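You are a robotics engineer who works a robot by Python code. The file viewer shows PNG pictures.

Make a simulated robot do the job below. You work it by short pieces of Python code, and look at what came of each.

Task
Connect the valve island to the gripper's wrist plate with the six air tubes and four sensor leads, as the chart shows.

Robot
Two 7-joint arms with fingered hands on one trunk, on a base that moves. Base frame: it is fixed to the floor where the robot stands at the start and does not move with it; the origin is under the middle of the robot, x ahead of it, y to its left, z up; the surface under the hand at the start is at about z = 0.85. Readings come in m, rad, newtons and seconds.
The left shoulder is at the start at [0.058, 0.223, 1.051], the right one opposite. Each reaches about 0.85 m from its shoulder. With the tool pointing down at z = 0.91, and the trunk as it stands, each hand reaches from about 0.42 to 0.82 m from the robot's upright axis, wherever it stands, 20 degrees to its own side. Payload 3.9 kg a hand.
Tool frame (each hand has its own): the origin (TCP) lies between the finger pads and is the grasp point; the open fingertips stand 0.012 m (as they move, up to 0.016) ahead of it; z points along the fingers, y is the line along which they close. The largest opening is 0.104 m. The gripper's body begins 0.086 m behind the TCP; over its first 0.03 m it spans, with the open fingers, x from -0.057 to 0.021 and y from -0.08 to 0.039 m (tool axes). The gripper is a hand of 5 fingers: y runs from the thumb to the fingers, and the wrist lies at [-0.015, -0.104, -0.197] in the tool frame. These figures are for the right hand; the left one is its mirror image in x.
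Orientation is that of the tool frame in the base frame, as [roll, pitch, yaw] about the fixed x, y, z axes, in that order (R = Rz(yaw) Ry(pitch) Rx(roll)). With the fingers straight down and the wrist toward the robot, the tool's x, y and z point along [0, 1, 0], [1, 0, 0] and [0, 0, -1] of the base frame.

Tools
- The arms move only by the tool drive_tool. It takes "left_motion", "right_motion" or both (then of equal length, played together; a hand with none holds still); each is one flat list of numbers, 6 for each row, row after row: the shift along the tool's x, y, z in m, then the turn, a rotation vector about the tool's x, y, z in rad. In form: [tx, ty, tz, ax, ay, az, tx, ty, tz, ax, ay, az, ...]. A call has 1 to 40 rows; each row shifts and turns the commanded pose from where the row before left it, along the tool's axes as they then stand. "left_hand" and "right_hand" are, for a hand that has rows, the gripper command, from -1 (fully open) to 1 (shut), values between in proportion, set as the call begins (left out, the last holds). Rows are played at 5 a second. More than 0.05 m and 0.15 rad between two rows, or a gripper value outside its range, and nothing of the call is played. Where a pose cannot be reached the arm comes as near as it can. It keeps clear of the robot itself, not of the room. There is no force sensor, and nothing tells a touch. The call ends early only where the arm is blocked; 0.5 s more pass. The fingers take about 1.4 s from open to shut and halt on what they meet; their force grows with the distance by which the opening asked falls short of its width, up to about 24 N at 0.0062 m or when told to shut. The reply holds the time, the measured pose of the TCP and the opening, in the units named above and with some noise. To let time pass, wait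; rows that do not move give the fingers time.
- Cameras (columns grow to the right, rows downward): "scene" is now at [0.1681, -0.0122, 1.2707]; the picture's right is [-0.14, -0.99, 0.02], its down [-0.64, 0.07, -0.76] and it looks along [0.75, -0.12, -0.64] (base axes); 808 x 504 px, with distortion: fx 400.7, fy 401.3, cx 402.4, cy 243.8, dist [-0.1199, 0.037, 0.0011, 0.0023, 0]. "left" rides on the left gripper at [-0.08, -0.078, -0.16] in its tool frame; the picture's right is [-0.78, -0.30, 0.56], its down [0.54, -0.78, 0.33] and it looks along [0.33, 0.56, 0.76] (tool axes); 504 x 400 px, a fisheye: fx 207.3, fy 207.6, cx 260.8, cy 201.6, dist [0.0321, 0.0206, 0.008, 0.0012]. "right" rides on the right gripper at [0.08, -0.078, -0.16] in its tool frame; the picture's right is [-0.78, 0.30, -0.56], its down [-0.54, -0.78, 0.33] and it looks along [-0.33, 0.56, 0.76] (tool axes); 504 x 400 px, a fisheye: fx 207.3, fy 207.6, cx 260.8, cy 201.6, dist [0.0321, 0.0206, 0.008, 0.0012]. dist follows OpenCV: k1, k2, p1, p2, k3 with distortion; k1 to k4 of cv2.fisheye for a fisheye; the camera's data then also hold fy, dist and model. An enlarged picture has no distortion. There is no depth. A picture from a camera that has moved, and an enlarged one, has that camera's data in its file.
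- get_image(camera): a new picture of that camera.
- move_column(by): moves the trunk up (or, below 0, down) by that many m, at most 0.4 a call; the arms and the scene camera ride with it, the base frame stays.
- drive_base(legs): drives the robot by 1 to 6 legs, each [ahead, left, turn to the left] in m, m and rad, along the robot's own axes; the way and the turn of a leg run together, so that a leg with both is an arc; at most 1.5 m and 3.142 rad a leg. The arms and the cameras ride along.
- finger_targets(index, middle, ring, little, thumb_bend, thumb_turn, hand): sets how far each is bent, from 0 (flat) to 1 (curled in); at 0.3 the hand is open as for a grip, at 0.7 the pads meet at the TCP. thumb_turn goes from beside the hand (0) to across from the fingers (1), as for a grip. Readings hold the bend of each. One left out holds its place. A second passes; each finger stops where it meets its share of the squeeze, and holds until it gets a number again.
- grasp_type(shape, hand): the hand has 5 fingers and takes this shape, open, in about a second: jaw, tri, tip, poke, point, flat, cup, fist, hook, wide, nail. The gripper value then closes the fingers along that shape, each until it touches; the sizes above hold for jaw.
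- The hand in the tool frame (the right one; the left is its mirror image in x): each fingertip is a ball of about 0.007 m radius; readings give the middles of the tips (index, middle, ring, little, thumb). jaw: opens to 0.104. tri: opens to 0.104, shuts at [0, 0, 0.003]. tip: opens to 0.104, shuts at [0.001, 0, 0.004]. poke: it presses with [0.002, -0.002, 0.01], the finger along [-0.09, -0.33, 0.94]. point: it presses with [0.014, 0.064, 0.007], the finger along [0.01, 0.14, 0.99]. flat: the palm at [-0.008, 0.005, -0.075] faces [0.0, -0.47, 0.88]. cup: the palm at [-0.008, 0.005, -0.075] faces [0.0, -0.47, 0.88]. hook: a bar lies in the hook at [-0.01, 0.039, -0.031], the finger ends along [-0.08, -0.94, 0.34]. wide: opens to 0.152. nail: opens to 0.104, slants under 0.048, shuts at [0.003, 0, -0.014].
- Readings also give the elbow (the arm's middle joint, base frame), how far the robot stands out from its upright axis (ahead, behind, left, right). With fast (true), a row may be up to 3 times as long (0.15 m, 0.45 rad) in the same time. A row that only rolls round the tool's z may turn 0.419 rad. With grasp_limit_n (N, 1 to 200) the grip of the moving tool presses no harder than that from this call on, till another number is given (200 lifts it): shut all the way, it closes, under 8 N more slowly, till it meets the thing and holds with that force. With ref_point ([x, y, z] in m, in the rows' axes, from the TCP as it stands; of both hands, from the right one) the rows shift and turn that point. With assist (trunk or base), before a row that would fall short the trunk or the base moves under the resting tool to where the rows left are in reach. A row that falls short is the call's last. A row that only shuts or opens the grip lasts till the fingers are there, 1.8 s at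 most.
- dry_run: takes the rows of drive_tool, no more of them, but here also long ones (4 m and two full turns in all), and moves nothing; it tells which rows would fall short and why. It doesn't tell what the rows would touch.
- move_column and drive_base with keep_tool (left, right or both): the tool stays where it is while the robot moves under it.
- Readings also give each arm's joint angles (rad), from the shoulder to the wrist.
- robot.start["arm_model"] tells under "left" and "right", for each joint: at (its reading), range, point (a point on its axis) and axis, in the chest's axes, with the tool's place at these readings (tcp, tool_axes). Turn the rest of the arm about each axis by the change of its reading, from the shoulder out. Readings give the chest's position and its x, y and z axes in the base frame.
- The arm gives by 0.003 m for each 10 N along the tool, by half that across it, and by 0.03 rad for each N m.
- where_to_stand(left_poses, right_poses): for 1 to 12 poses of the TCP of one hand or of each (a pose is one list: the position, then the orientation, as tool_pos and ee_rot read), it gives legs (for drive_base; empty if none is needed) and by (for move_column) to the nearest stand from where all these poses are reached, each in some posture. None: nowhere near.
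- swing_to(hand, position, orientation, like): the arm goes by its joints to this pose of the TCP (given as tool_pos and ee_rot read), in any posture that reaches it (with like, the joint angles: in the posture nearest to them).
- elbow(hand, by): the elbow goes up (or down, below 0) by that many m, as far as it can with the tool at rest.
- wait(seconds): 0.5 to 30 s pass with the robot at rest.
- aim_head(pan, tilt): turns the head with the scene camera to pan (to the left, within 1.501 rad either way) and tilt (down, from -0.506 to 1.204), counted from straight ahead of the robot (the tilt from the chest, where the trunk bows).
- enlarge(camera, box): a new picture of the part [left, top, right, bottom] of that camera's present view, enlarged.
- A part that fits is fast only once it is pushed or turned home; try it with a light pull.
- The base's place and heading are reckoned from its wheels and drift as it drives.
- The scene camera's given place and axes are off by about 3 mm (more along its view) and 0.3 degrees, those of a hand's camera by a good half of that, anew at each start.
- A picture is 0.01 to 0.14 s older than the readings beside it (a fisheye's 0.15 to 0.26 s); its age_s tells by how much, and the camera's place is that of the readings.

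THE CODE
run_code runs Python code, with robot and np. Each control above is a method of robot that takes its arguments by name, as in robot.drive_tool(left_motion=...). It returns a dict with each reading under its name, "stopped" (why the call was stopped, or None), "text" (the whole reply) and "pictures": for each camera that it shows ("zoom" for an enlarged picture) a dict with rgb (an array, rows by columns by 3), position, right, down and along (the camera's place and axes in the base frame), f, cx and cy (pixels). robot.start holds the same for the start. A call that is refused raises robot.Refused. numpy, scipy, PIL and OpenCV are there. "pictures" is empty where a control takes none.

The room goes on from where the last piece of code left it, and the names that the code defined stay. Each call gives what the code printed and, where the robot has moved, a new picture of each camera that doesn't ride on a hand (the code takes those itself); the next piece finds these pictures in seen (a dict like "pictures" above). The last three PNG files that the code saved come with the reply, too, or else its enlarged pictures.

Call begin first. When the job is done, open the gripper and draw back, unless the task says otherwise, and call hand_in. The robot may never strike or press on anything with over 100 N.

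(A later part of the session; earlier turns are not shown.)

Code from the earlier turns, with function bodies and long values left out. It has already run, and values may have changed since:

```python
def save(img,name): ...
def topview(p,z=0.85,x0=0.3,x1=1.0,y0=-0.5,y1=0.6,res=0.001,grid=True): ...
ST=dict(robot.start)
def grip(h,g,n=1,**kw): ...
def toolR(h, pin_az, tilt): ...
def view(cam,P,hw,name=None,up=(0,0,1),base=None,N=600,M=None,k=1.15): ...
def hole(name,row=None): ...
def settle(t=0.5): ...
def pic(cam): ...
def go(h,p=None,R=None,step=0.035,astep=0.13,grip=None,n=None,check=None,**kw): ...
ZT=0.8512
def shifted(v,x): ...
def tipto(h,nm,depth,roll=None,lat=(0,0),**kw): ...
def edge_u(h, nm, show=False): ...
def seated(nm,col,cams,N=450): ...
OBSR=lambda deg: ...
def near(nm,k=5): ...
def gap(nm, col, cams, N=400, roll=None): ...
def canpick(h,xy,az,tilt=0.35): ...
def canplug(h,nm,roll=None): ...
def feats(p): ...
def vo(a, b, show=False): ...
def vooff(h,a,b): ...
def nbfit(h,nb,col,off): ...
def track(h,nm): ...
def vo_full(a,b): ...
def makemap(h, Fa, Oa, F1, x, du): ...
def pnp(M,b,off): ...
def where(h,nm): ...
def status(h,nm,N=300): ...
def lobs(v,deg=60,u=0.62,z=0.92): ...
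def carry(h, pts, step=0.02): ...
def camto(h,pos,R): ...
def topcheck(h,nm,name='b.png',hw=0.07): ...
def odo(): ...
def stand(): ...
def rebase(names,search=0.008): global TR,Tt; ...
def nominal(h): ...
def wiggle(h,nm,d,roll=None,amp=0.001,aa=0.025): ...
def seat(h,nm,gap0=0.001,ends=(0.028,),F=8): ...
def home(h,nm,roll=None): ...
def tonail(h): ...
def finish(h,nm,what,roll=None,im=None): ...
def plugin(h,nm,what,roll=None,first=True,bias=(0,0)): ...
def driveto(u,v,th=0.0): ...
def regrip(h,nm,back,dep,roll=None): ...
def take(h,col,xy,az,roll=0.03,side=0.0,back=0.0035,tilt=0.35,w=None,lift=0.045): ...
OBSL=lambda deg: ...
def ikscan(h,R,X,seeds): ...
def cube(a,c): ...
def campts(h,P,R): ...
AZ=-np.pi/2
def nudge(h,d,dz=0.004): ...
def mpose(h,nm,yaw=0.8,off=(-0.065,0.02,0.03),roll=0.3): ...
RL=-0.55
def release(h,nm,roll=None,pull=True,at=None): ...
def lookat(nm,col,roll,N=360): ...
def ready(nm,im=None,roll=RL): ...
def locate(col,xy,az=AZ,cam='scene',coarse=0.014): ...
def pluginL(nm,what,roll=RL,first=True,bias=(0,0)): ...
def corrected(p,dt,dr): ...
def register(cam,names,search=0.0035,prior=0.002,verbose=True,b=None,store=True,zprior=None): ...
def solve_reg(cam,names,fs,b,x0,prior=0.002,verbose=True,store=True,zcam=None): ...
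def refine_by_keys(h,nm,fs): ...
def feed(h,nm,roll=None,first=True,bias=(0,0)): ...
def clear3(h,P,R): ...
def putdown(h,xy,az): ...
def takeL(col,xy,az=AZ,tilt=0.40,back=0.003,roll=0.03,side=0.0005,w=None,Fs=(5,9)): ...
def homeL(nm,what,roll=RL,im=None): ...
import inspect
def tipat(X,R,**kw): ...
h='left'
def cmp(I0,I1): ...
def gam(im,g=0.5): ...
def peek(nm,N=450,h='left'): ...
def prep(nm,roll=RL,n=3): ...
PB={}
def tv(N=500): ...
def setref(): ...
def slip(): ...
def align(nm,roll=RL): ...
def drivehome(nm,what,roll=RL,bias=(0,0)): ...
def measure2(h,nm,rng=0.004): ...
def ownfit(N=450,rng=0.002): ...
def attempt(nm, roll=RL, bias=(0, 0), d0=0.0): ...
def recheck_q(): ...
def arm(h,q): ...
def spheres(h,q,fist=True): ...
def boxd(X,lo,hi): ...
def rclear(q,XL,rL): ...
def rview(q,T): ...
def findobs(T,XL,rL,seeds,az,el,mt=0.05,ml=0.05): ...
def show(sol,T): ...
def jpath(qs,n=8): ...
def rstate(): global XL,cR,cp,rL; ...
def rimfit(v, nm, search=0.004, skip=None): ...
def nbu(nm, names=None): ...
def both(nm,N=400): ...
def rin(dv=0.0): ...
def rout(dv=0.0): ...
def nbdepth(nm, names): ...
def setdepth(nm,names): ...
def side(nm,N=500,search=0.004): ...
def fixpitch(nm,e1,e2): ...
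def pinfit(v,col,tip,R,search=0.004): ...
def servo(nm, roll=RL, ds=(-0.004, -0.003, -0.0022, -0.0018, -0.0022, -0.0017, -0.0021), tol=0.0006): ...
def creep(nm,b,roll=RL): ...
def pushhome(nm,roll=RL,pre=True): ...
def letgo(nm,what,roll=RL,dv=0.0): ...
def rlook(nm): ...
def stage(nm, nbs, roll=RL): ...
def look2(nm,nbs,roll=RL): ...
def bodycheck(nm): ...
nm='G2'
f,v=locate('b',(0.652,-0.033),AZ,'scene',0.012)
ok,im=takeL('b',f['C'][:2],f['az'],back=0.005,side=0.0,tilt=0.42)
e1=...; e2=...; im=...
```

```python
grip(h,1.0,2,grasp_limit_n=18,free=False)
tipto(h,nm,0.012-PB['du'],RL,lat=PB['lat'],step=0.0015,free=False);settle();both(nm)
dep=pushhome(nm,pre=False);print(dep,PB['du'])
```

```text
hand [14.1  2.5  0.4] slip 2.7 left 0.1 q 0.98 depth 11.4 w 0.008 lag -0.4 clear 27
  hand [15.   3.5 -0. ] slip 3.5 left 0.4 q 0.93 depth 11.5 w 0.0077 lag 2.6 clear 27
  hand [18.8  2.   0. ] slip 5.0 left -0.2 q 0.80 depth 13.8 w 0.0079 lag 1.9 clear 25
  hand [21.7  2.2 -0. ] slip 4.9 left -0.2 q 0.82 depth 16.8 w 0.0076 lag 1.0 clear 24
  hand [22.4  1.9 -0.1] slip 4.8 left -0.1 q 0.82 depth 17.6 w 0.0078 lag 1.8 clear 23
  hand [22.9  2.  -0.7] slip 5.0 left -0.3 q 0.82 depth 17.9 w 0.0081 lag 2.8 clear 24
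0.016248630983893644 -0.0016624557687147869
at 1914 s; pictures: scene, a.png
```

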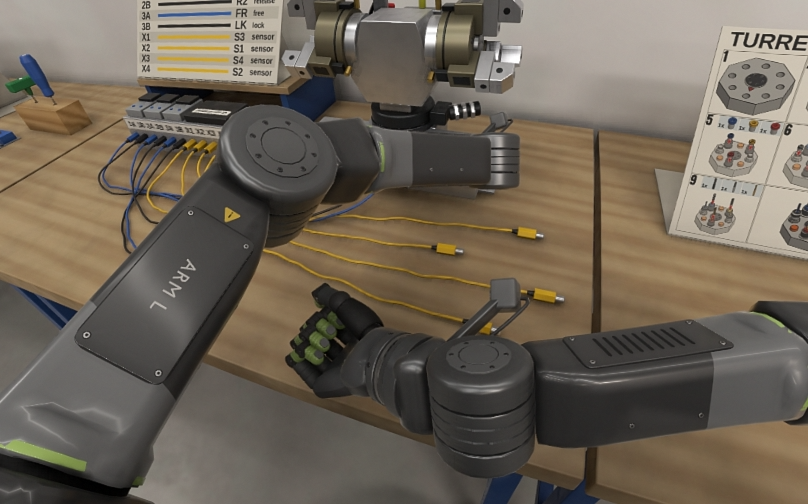

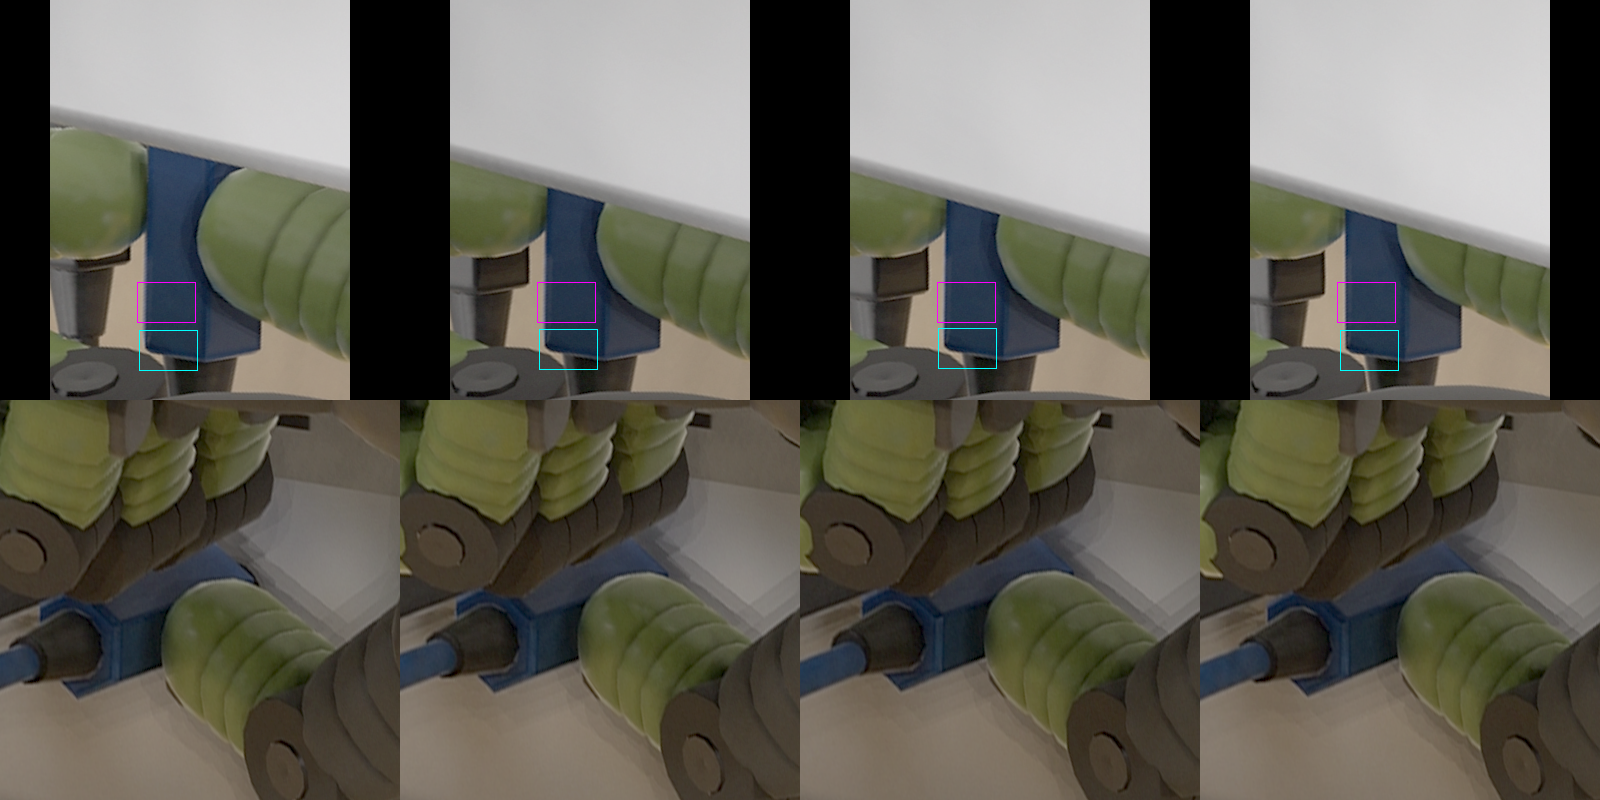

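```python
tipto(h,nm,0.025-PB['du'],RL,lat=PB['lat'],step=0.002,free=False);settle();both(nm)
letgo(nm,'b2',RL,hole(nm)[1]-hole('G1')[1])
```

```text
!! off left [-0.006  -0.0006 -0.0013] [-0.0037  0.      0.0017]
  hand [24.5  1.7 -0.4] slip 6.2 left -0.2 q 0.70 depth 18.2 w 0.0078 lag 2.2 clear 22
[ 2.01  1.23 -1.4   1.91 -0.68  1.08 -0.36] elbow [ 0.241 -0.795  1.089] {} chest 1.0574
at 1934 s; pictures: scene, a.png
```

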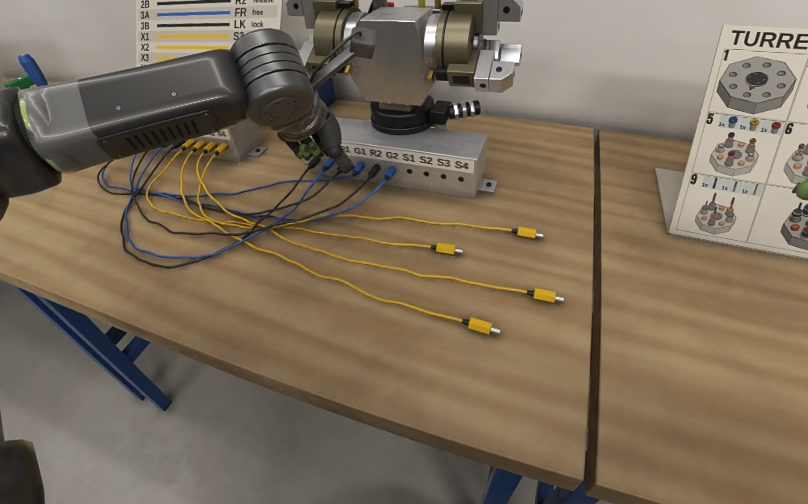

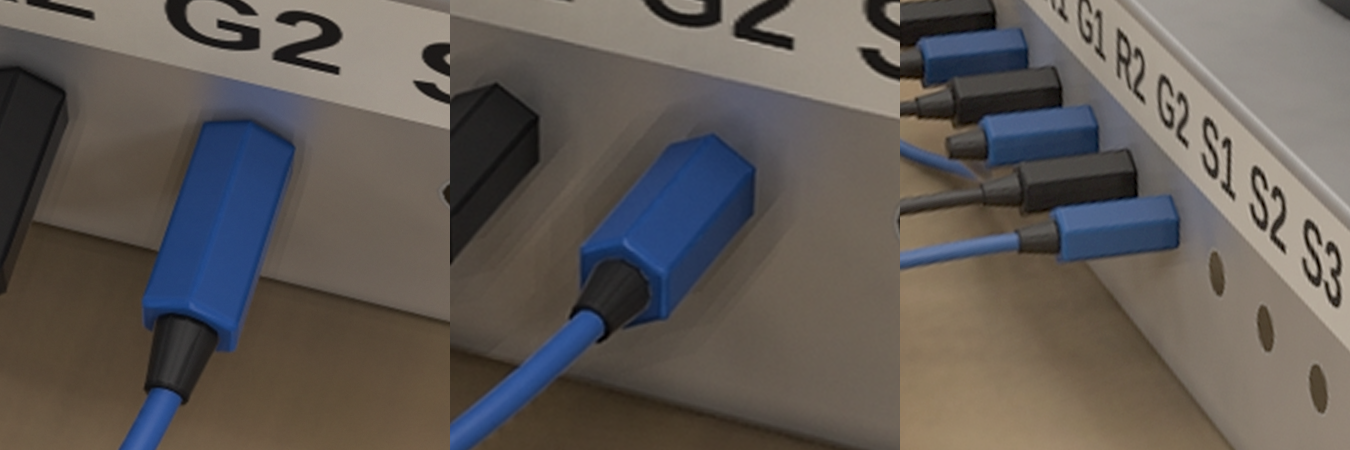

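```python
nm='S1'
go('left',[0.42,0.38,1.08],toolR('left',-1.3,0.35))
driveto(0.058,-0.298);rebase(['S1','S2','S3','S4'])
pl=pic('left');save(topview(pl,z=ZT+0.005,x0=0.42,x1=0.80,y0=0.0,y1=0.7,res=0.0005),'a.png')
v=view('scene',[0.6,0.27,ZT],0.13,N=900);save(v['rgb'],'b.png')
```

```text
stand [ 0.0618 -0.2995  0.012 ] fix [-0.3 -1.1  0. ] -0.0108
rebase [ 0.1 -0.2 -0.6] ['S1', 'S2', 'S3', 'S4'] rms 0.03 stand [ 0.0618 -0.2993  0.0114]
rebase [ 0.   0.  -0.2] ['S1', 'S2', 'S3', 'S4'] rms 0.03 stand [ 0.0617 -0.2991  0.0112]
at 1940 s; pictures: scene, a.png, b.png
```

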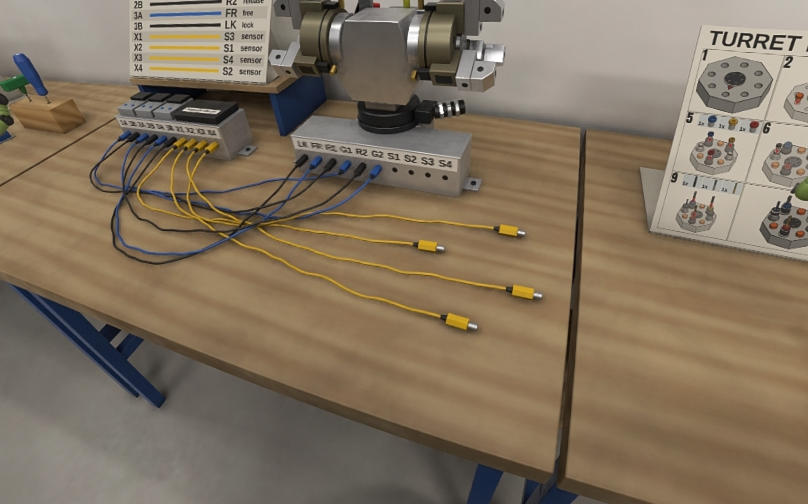

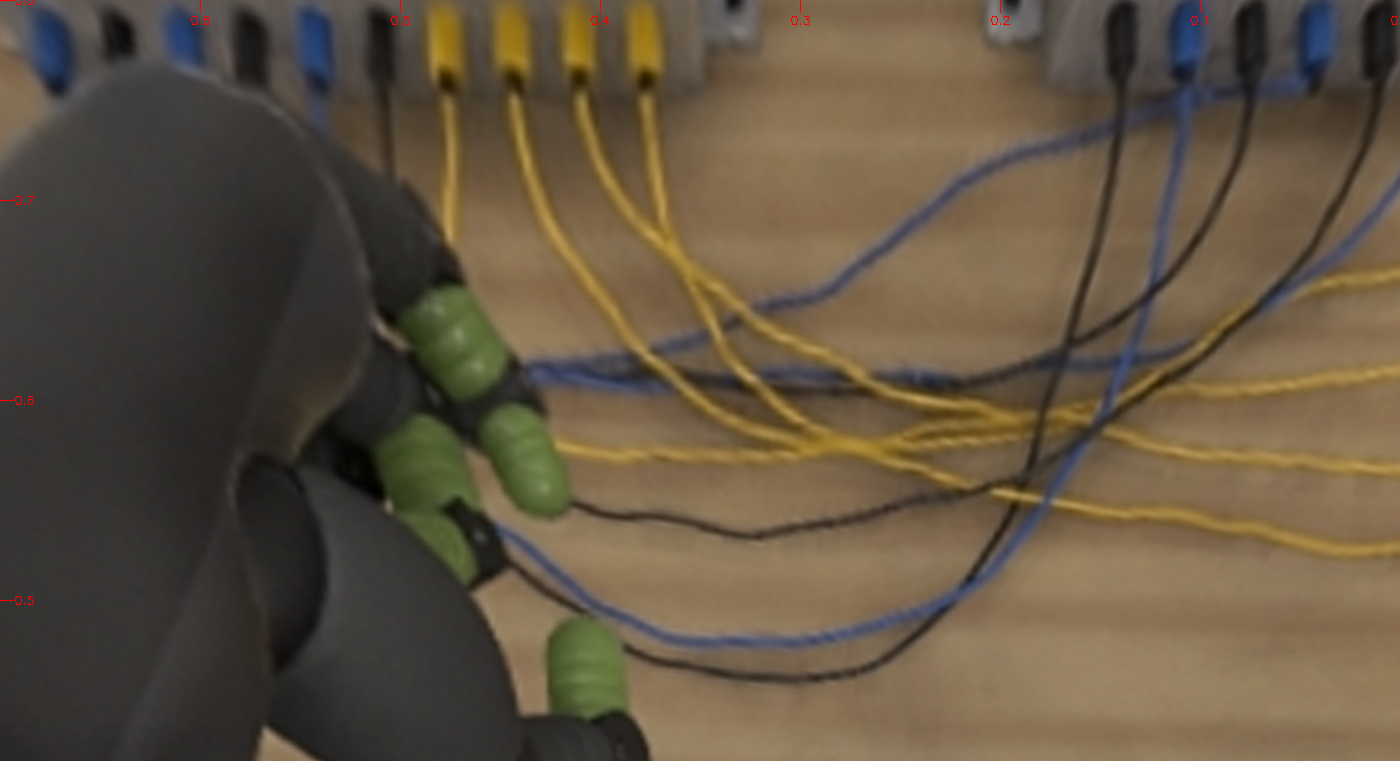

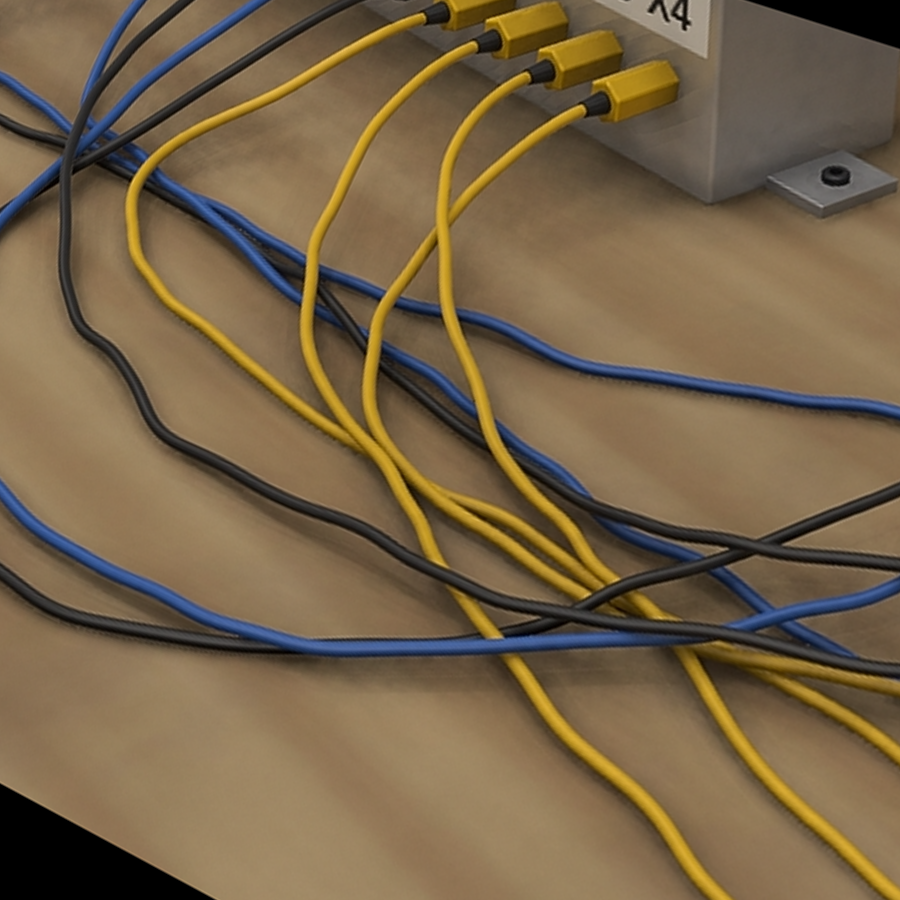

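```python
go('left',[0.50,0.05,1.0],toolR('left',-1.5,0.35))
f,v=locate('y',(0.504,-0.222),AZ,'scene',0.012)
rstate()
ok,im=takeL('y',f['C'][:2],f['az'],back=0.005,side=0.0,tilt=0.42)
print(ok,ST['left_grip_width']);save(im,'a.png');rstate()
if ok and carry('left',[(0.56,-0.19,0.92,-1.1),(0.62,-0.10,0.925,-0.7)],step=0.015):
    print(ST['left_grip_width']);ready(nm,im,RL)
```

```text
located [ 0.5065 -0.21    0.8582] -93.1 0.98
[ 2.03  1.22 -1.43  1.91 -0.68  1.08 -0.37] elbow [ 0.241 -0.821  1.093] {} chest 1.0588
hover [ 0.5066 -0.2107  0.8582] [-92.6  -0.    0.2] 0.81 w 0.021
down [ 0.5062 -0.2115  0.8582] [-91.9   0.   -0. ] 0.95 [-0.0005 -0.0009  0.0007] [-0.0029, 0.0175, -0.0129] [-0.0017, -0.0196, -0.015]
pinch [0.0097, 0.0097, 0.0086] [-0.0027, 0.0101, -0.0137] [-0.0031, -0.0144, -0.0146]
True 0.0086
[ 2.05  1.23 -1.45  1.91 -0.66  1.07 -0.38] elbow [ 0.24  -0.822  1.094] {} chest 1.0577
0.0085
{'hub': 121, 'flange': 190, 'jaw': 101, 'gland': 172, 'plate': 182} every row is in reach
reg left [-2.3  0.4 -1.3] change [-0.6 -1.2  0.2] turn [ 0.5 -0.  -4. ] 4 of 4 mrad 0.14 
reg scene [ 0.2 -0.2 -1.7] change [ 0.  -0.  -0.1] turn [-0. -0.  0.] 4 of 4 mrad 0.06 
offs {'left': array([-2.4,  0.7, -1.3]), 'scene': array([ 0.2, -0.2, -1.7])}
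resid [0.0001 0.0001] in hand [-0.0058 -0.0021 -0.0084] was [-0.005  -0.0016 -0.0088] turn [ 1.8 10.1 -1.4] [0.81, 0.51, 0.66]
every row is in reach
[({'hub': 122, 'flange': 150, 'jaw': 28, 'gland': 55, 'plate': 60}, array([-0.214, -0.179])), ({'hub': 121, 'flange': 148, 'jaw': 25, 'gland': 52, 'plate': 60}, array([-0.214, -0.179]))]
at 1961 s; pictures: scene, a.png
```

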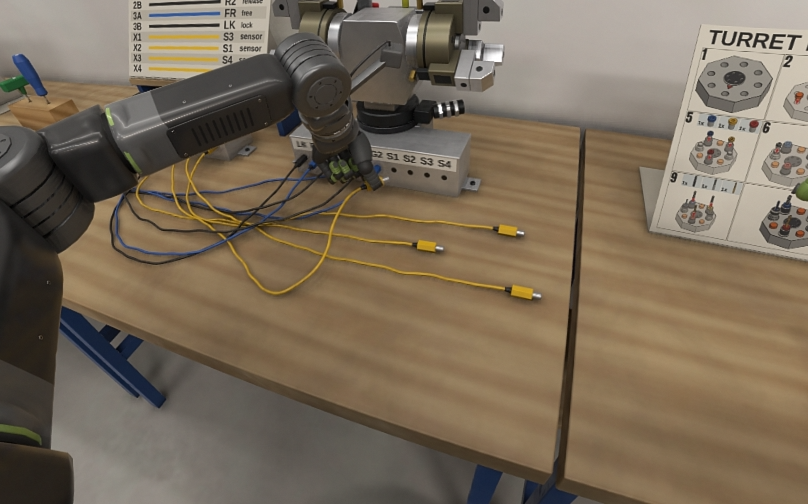

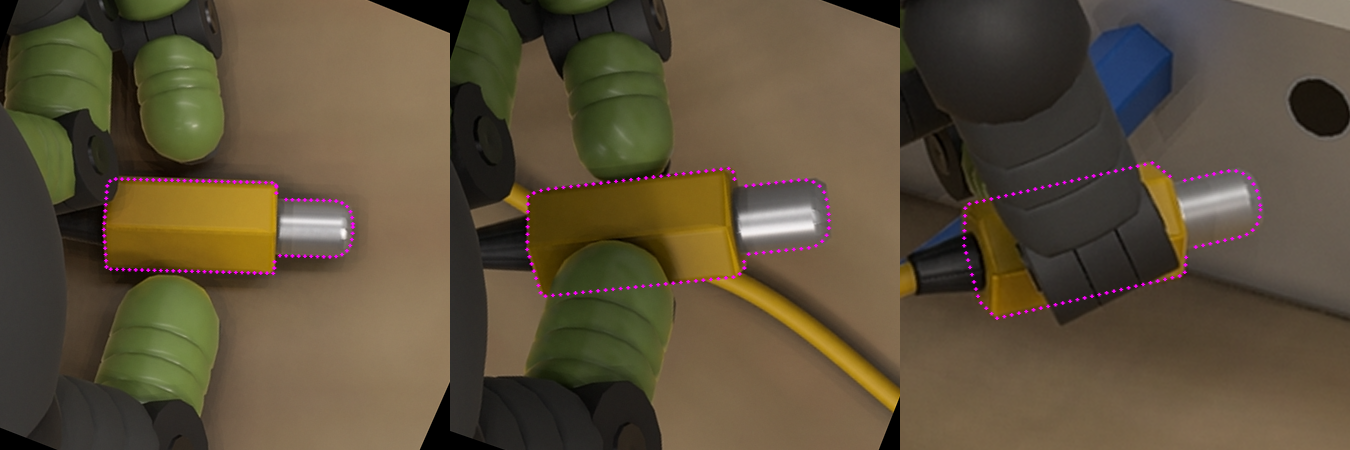

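```python
ok=stage(nm,['R2','G2']);print(ok)
vl,vr,im=bodycheck(nm);save(im,'a.png')
```

```text
[ 1.71  0.15 -1.64  2.14 -2.7   0.79  1.22] elbow [ 0.443 -0.545  1.042] {'table': 39, 'body': 59, 'left': 36} chest 1.0583
reg left [-3.   0.9 -0.9] change [-0.7  0.4  0.4] turn [ 0.1 -0.  -4.8] 4 of 4 mrad 0.18 
recheck tip mm [-0.1  0.2  0.3] axis deg [-0.  -0.1 -0.2] 0.73 w 0.0086
reg left [-3.7 -0.4 -1.9] change [-0.7 -1.3 -1. ] turn [-0.6 -0.  -8.7] 4 of 4 mrad 0.33 
recheck tip mm [-0.2 -0.   0. ] axis deg [-0.  0.  0.] 0.83 w 0.0086
recheck tip mm [ 0.3  0.1 -0. ] axis deg [-0.   0.   0.1] 0.73 w 0.0086
vo [-0.   0.8 -1.  -0.1  0.3  0.7] 227 sd [0.22 0.11] edge -0.2 (0.03)
  rears (back, right, score) [[-0.1, 0.1, 0.48], [-0.3, -0.3, 0.92]]
  left says [-7.6  0.6 -1.5] right says [-7.6 -0.6 -0.7] rim 0.73 pin 0.93
w 0.0086
True
at 1981 s; pictures: scene, b.png, a.png
```

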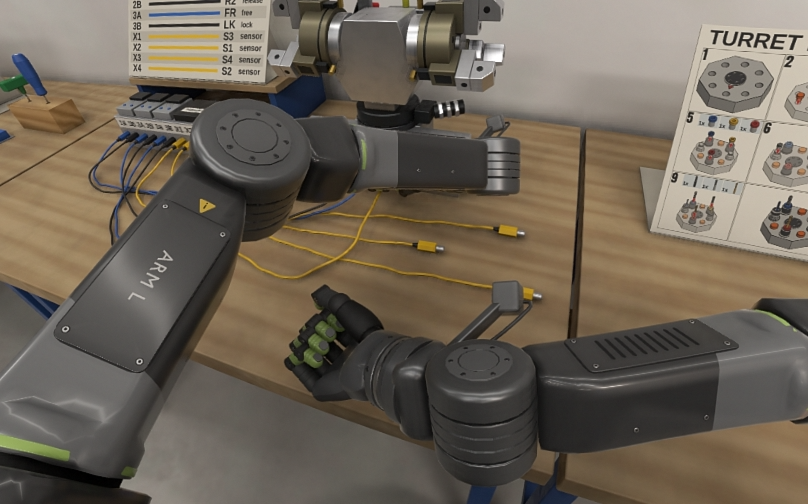

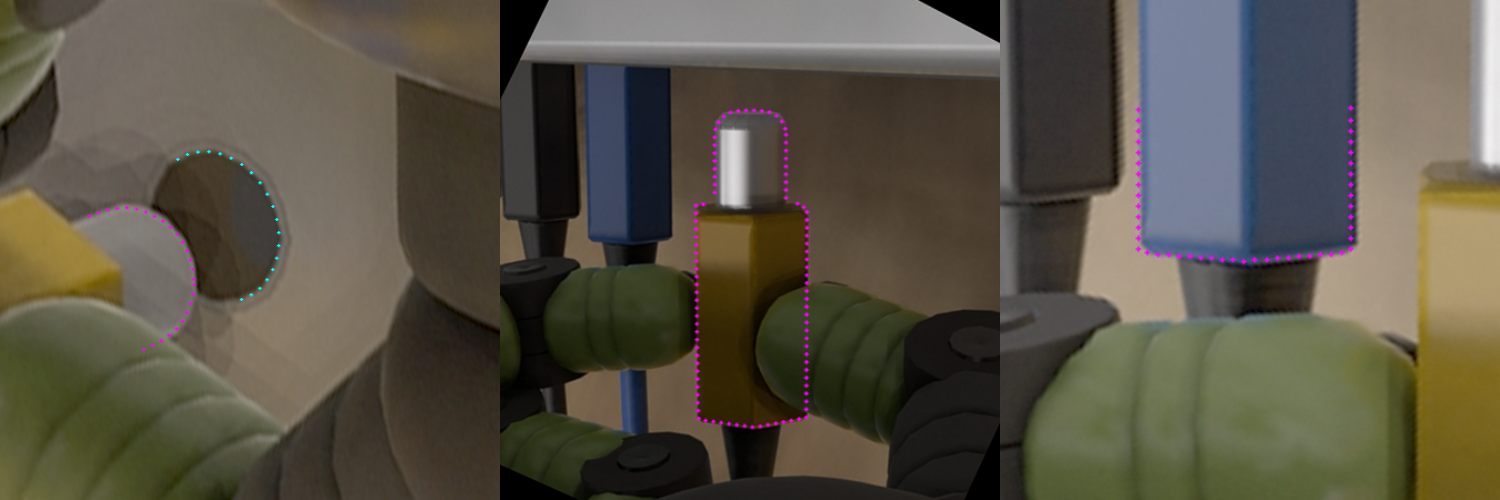

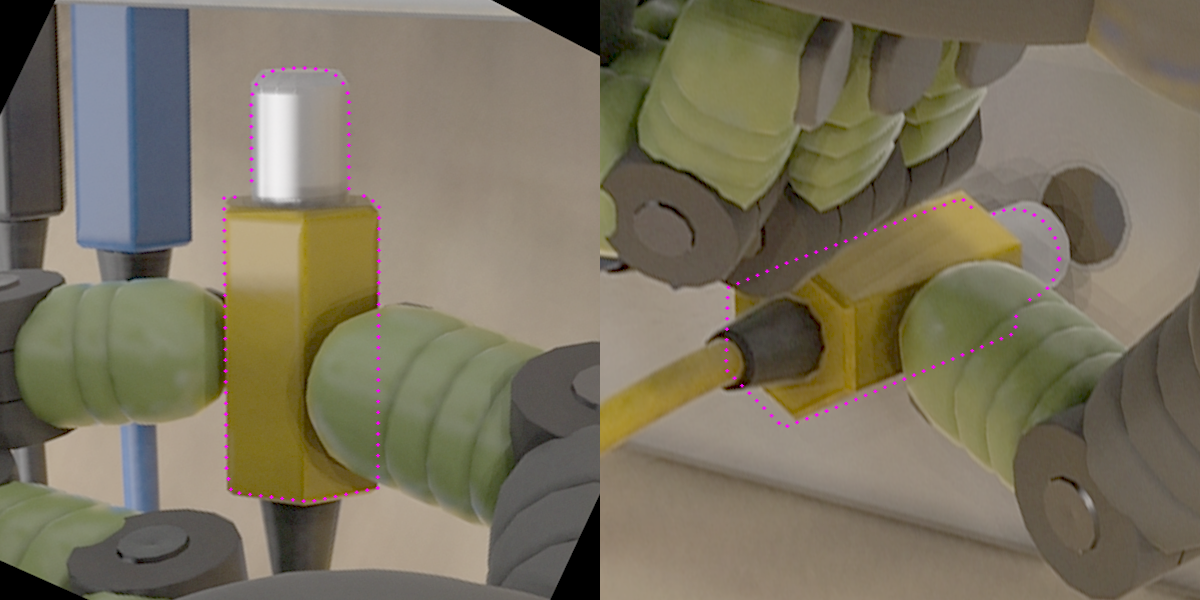

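```python
src=inspect.getsource(pinfit).replace("g=np.log(im.mean(2)) if col=='y'","g=np.log(im[...,2]) if col=='y'").replace("sgn=col!='y'","sgn=True")
exec(src)
e1,e2=PB['e'];PB['dl']=(e2-e1)[1:]
b,im=servo(nm);print(b);save(im,'b.png')
if b is not None: print(creep(nm,b))
```

```text
left says [-7.6  0.6 -1.5] right says [-7.6 -0.6 -0.8] rim 0.73 pin 0.95
  left says [-3.5  1.5 -1.1] right says [-3.5  0.3 -0.3] rim 0.75 pin 0.93
  left says [-3.4  1.6 -0.6] right says [-3.4  0.3  0.2] rim 0.77 pin 0.94
[ 0.0012 -0.0008]
  left says [-0.   0.8 -0.8] right says [-0.  -0.3 -0.1] rim 0.77 pin 0.95
  cmd 0.0 hand [-0.   0.8 -0.8] slip 0.0 left 0.0 q 1.00 w 0.0086
  cmd 1.8 hand [ 1.8  0.4 -1.2] slip 0.1 left -0.1 q 0.99 w 0.0087
  cmd 3.5 hand [ 3.2  0.1 -1.7] slip 0.5 left -0.7 q 0.98 w 0.0085
  cmd 5.5 hand [ 5.9  0.4 -1.4] slip 1.0 left -0.6 q 0.98 w 0.0087
  cmd 8.0 hand [ 6.8  0.6 -1.5] slip 1.1 left -0.5 q 0.98 w 0.0087
  cmd 9.0 hand [ 8.   0.9 -1.7] slip 1.5 left -0.3 q 0.98 w 0.0087
True
at 1991 s; pictures: scene, b.png, a.png
```

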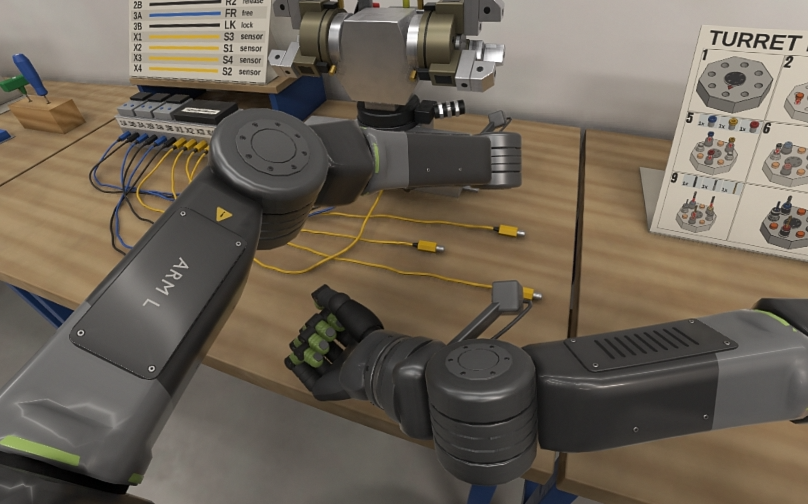

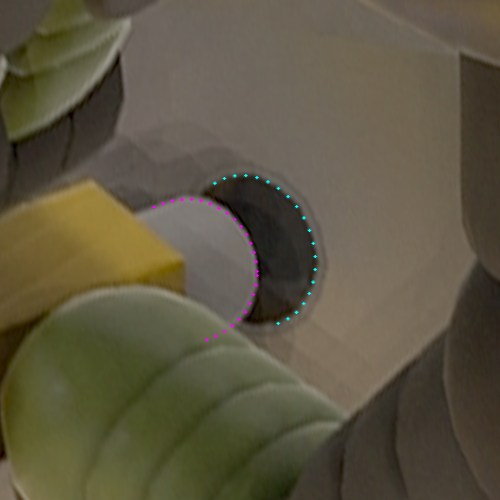

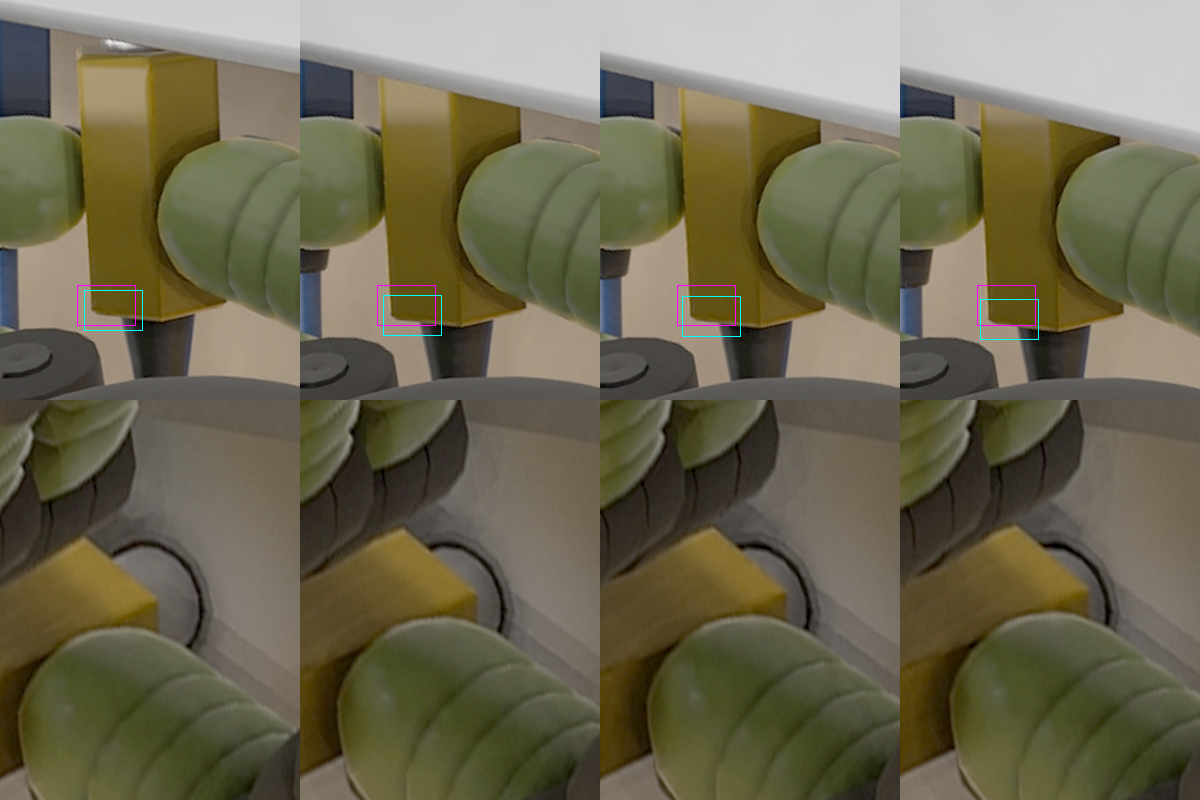

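```python
PB['lat']=PB['lat']+[0.0003,0.0005]
dep=pushhome(nm,pre=False);print(dep,PB['du'])
```

```text
hand [11.5  1.1 -1. ] slip 1.7 left -0.8 q 0.99 depth 9.8 w 0.0065 lag 1.8 clear 27
  hand [14.2  0.9 -0.6] slip 1.7 left -0.6 q 0.99 depth 12.5 w 0.0063 lag 2.1 clear 25
  hand [14.5  0.8 -0.6] slip 2.0 left -0.4 q 0.99 depth 12.5 w 0.0063 lag 3.8 clear 25
0.012223266945862614 -0.0002580676456581965
at 1995 s; pictures: scene, a.png
```

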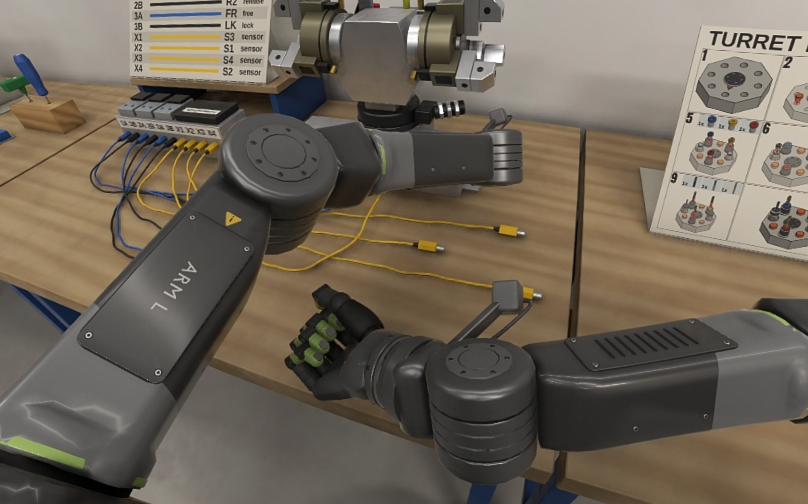

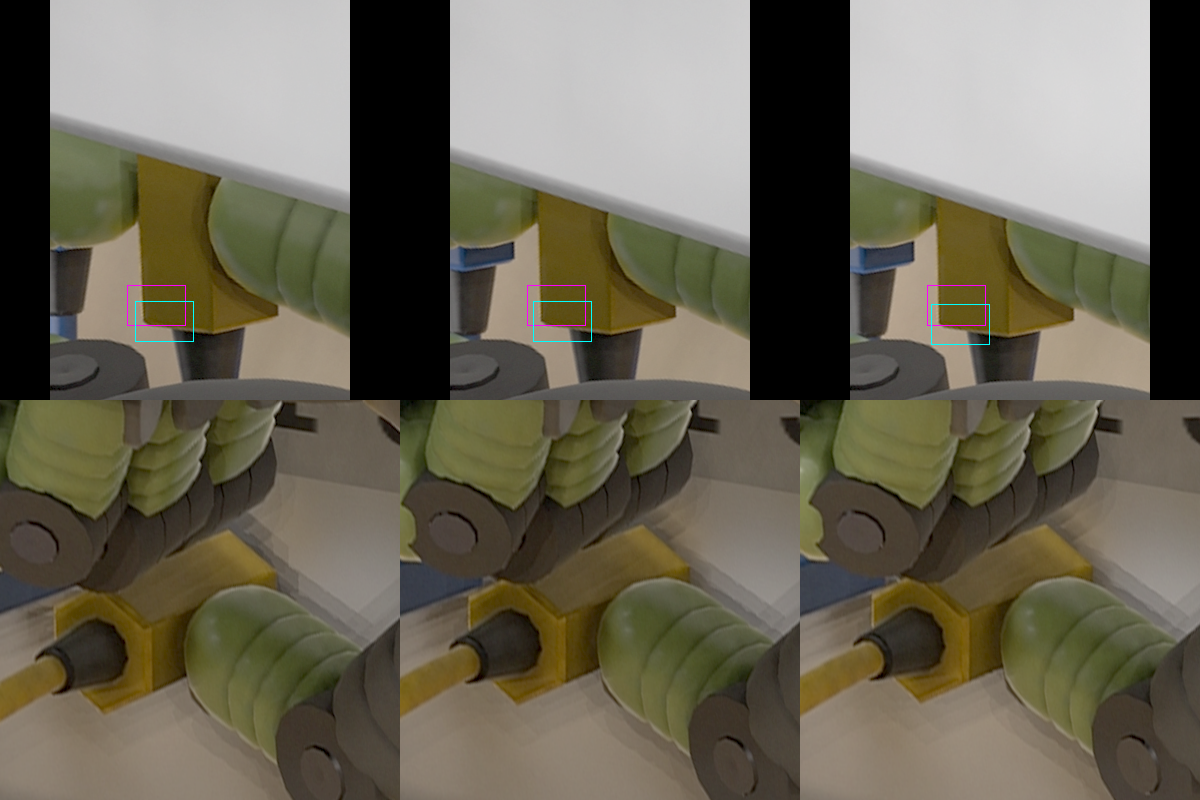

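```python
tipto(h,nm,0.019-PB['du'],RL,lat=PB['lat'],step=0.002,free=False);settle();both(nm)
letgo(nm,'y4',RL,hole(nm)[1]-hole('G1')[1])
```

```text
hand [15.   0.5 -0.3] slip 2.6 left -0.3 q 0.98 depth 12.4 w 0.0062 lag 4.2 clear 25
[ 1.99  1.24 -1.42  1.93 -0.69  1.06 -0.37] elbow [ 0.235 -0.825  1.098] {} chest 1.0691
at 2016 s; pictures: scene, a.png
```

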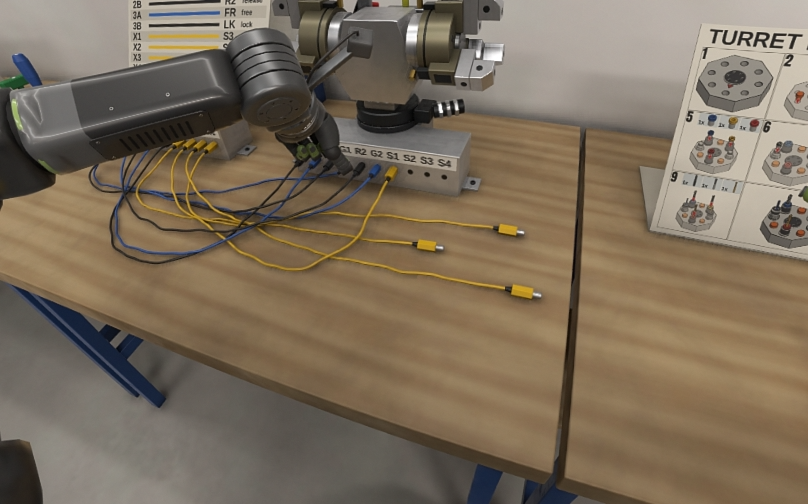

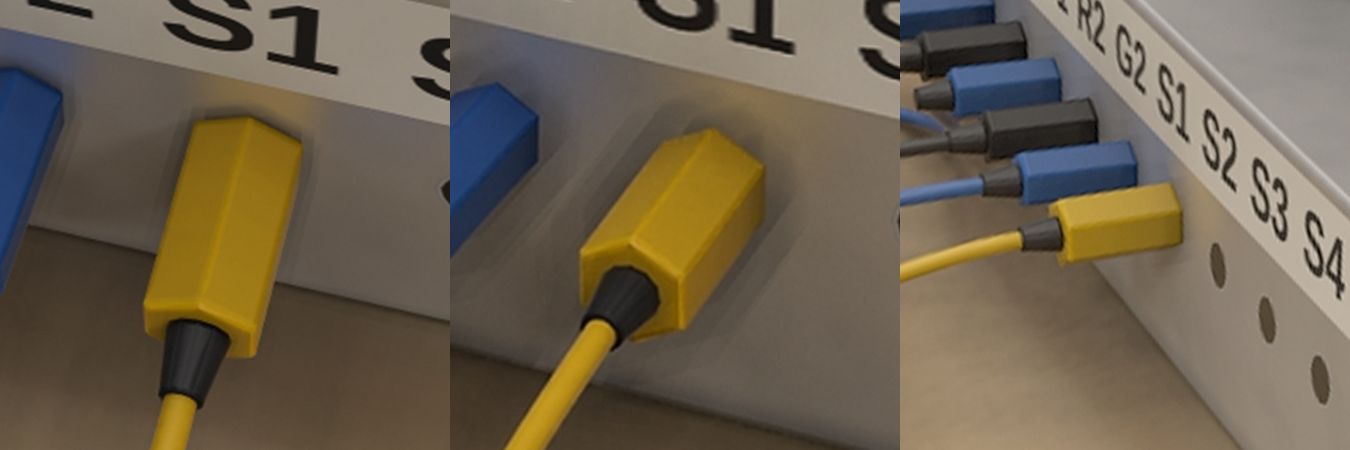

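```python
nm='S2'
go('left',[0.55,0.06,0.99],toolR('left',-1.4,0.35))
driveto(0.058,-0.328);rebase(['S2','S3','S4'])
f,v=locate('y',(0.692,-0.24),AZ,'scene',0.014)
ok,im=takeL('y',f['C'][:2],f['az'],back=0.005,side=0.0,tilt=0.42)
print(ok,ST['left_grip_width']);save(im,'a.png');rstate()
if ok and carry('left',[(0.66,-0.225,0.95,-1.6),(0.56,-0.19,0.955,-1.7),(0.53,-0.14,0.945,-1.3)],step=0.015):
    print(ST['left_grip_width'])
```

```text
stand [ 0.0577 -0.3241 -0.0058] fix [-0.2 -1.1  0. ] 0.0038
rebase [-0.2 -0.2  0. ] ['S2', 'S3', 'S4'] rms 0.03 stand [ 0.0576 -0.3243 -0.0058]
rebase [0.  0.  0.2] ['S2', 'S3', 'S4'] rms 0.02 stand [ 0.0576 -0.3244 -0.0055]
located [ 0.6919 -0.2421  0.8582] -89.2 0.97
hover [ 0.6918 -0.2447  0.8582] [-88.5  -0.    0.2] 0.84 w 0.0219
down [ 0.6931 -0.244   0.8582] [-88.    0.    0.1] 0.94 [-0.0004 -0.     -0.0004] [-0.0025, 0.018, -0.0142] [-0.0026, -0.0197, -0.0153]
pinch [0.0102, 0.0089, 0.0083] [-0.0032, 0.0109, -0.0137] [-0.004, -0.0142, -0.015]
True 0.0084
[ 2.    1.24 -1.36  1.92 -0.7   1.1  -0.33] elbow [ 0.232 -0.856  1.084] {} chest 1.0545
0.0084
at 2038 s; pictures: scene, a.png
```

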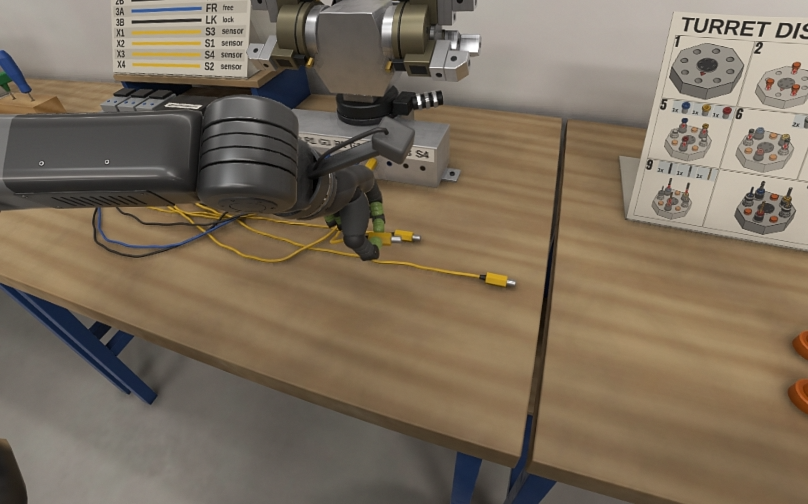

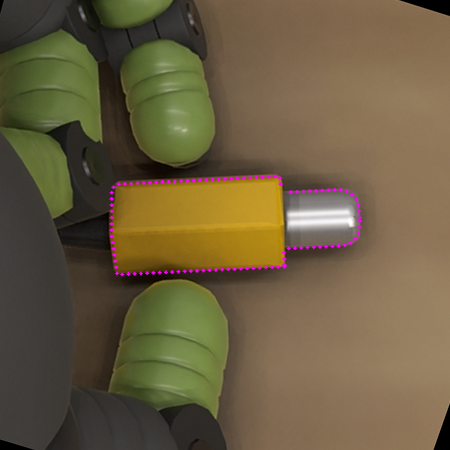

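```python
if carry('left',[(0.545,-0.105,0.93,-0.7),(0.62,-0.09,0.92,-0.5)],step=0.015):
    print(ST['left_grip_width']);ready(nm,None,RL)
```

```text
0.0084
{'hub': 132, 'flange': 201, 'jaw': 101, 'gland': 172, 'plate': 182} every row is in reach
reg left [-2.  -0.  -1.5] change [ 0.2 -0.9 -0. ] turn [ 0.2 -0.  -1.6] 3 of 3 mrad 0.18 
reg scene [ 0.2 -0.1 -1.6] change [ 0.1  0.  -0. ] turn [-0. -0.  0.] 3 of 3 mrad 0.05 
offs {'left': array([-2.1,  0.1, -1.5]), 'scene': array([ 0.2, -0.1, -1.6])}
resid [0. 0.] in hand [-0.0069 -0.0016 -0.0085] was [-0.005  -0.0016 -0.0088] turn [ 0.7  9.6 -1.7] [0.83, 0.5, 0.67]
every row is in reach
[({'hub': 150, 'flange': 178, 'jaw': 43, 'gland': 82, 'plate': 84}, array([-0.243, -0.209])), ({'hub': 148, 'flange': 176, 'jaw': 40, 'gland': 80, 'plate': 84}, array([-0.243, -0.209]))]
at 2044 s; pictures: scene, a.png
```

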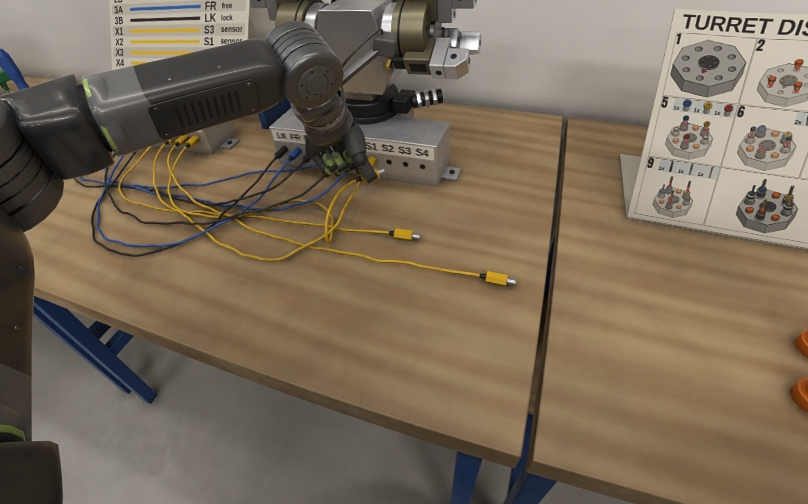

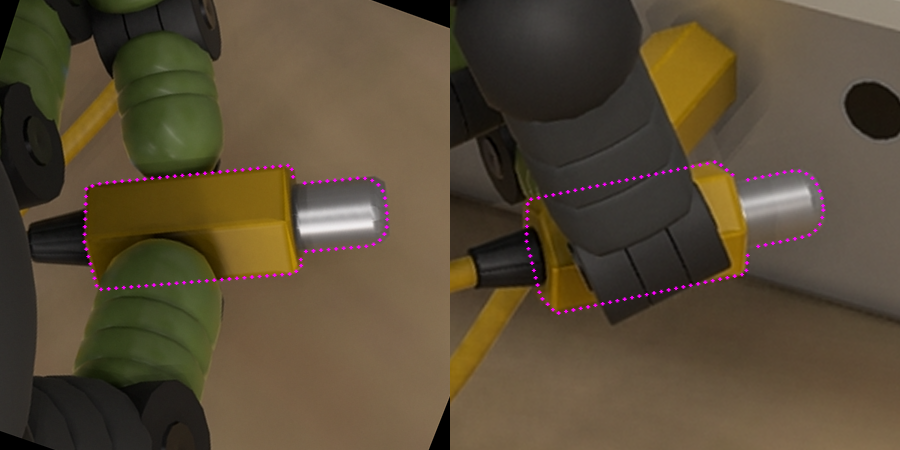

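```python
ok=stage(nm,['G2','S1']);print(ok)
vl,vr,im=bodycheck(nm);save(im,'a.png')
```

```text
[ 1.68  0.15 -1.63  2.13 -2.68  0.76  1.18] elbow [ 0.436 -0.58   1.039] {'table': 41, 'body': 60, 'left': 42} chest 1.0628
reg left [-1.7 -0.4  0.1] change [ 0.3 -0.4  1.7] turn [ 2.5  0.  -3.6] 3 of 3 mrad 0.13 
recheck tip mm [0.1 0.2 0.2] axis deg [-0.   0.1  0.1] 0.71 w 0.0084
reg left [-3.2 -0.4  0.1] change [-1.5 -0.  -0.1] turn [ 1.9  0.  -3.2] 3 of 3 mrad 0.14 
recheck tip mm [ 0.1 -0.  -0.1] axis deg [-0.   0.1  0.1] 0.79 w 0.0084
recheck tip mm [0.3 0.1 0.1] axis deg [-0.   0.4  0.6] 0.72 w 0.0084
vo [-0.   0.8 -1.3 -0.6 -0.9  4.1] 229 sd [0.15 0.1 ] edge 0.6 (0.10)
  rears (back, right, score) [[0.3, -0.3, 0.94], [0.1, 0.8, 0.96]]
  left says [-7.1  1.  -1.3] right says [-7.1 -0.  -0.6] rim 0.73 pin 0.99
w 0.0084
True
at 2065 s; pictures: scene, b.png, a.png
```

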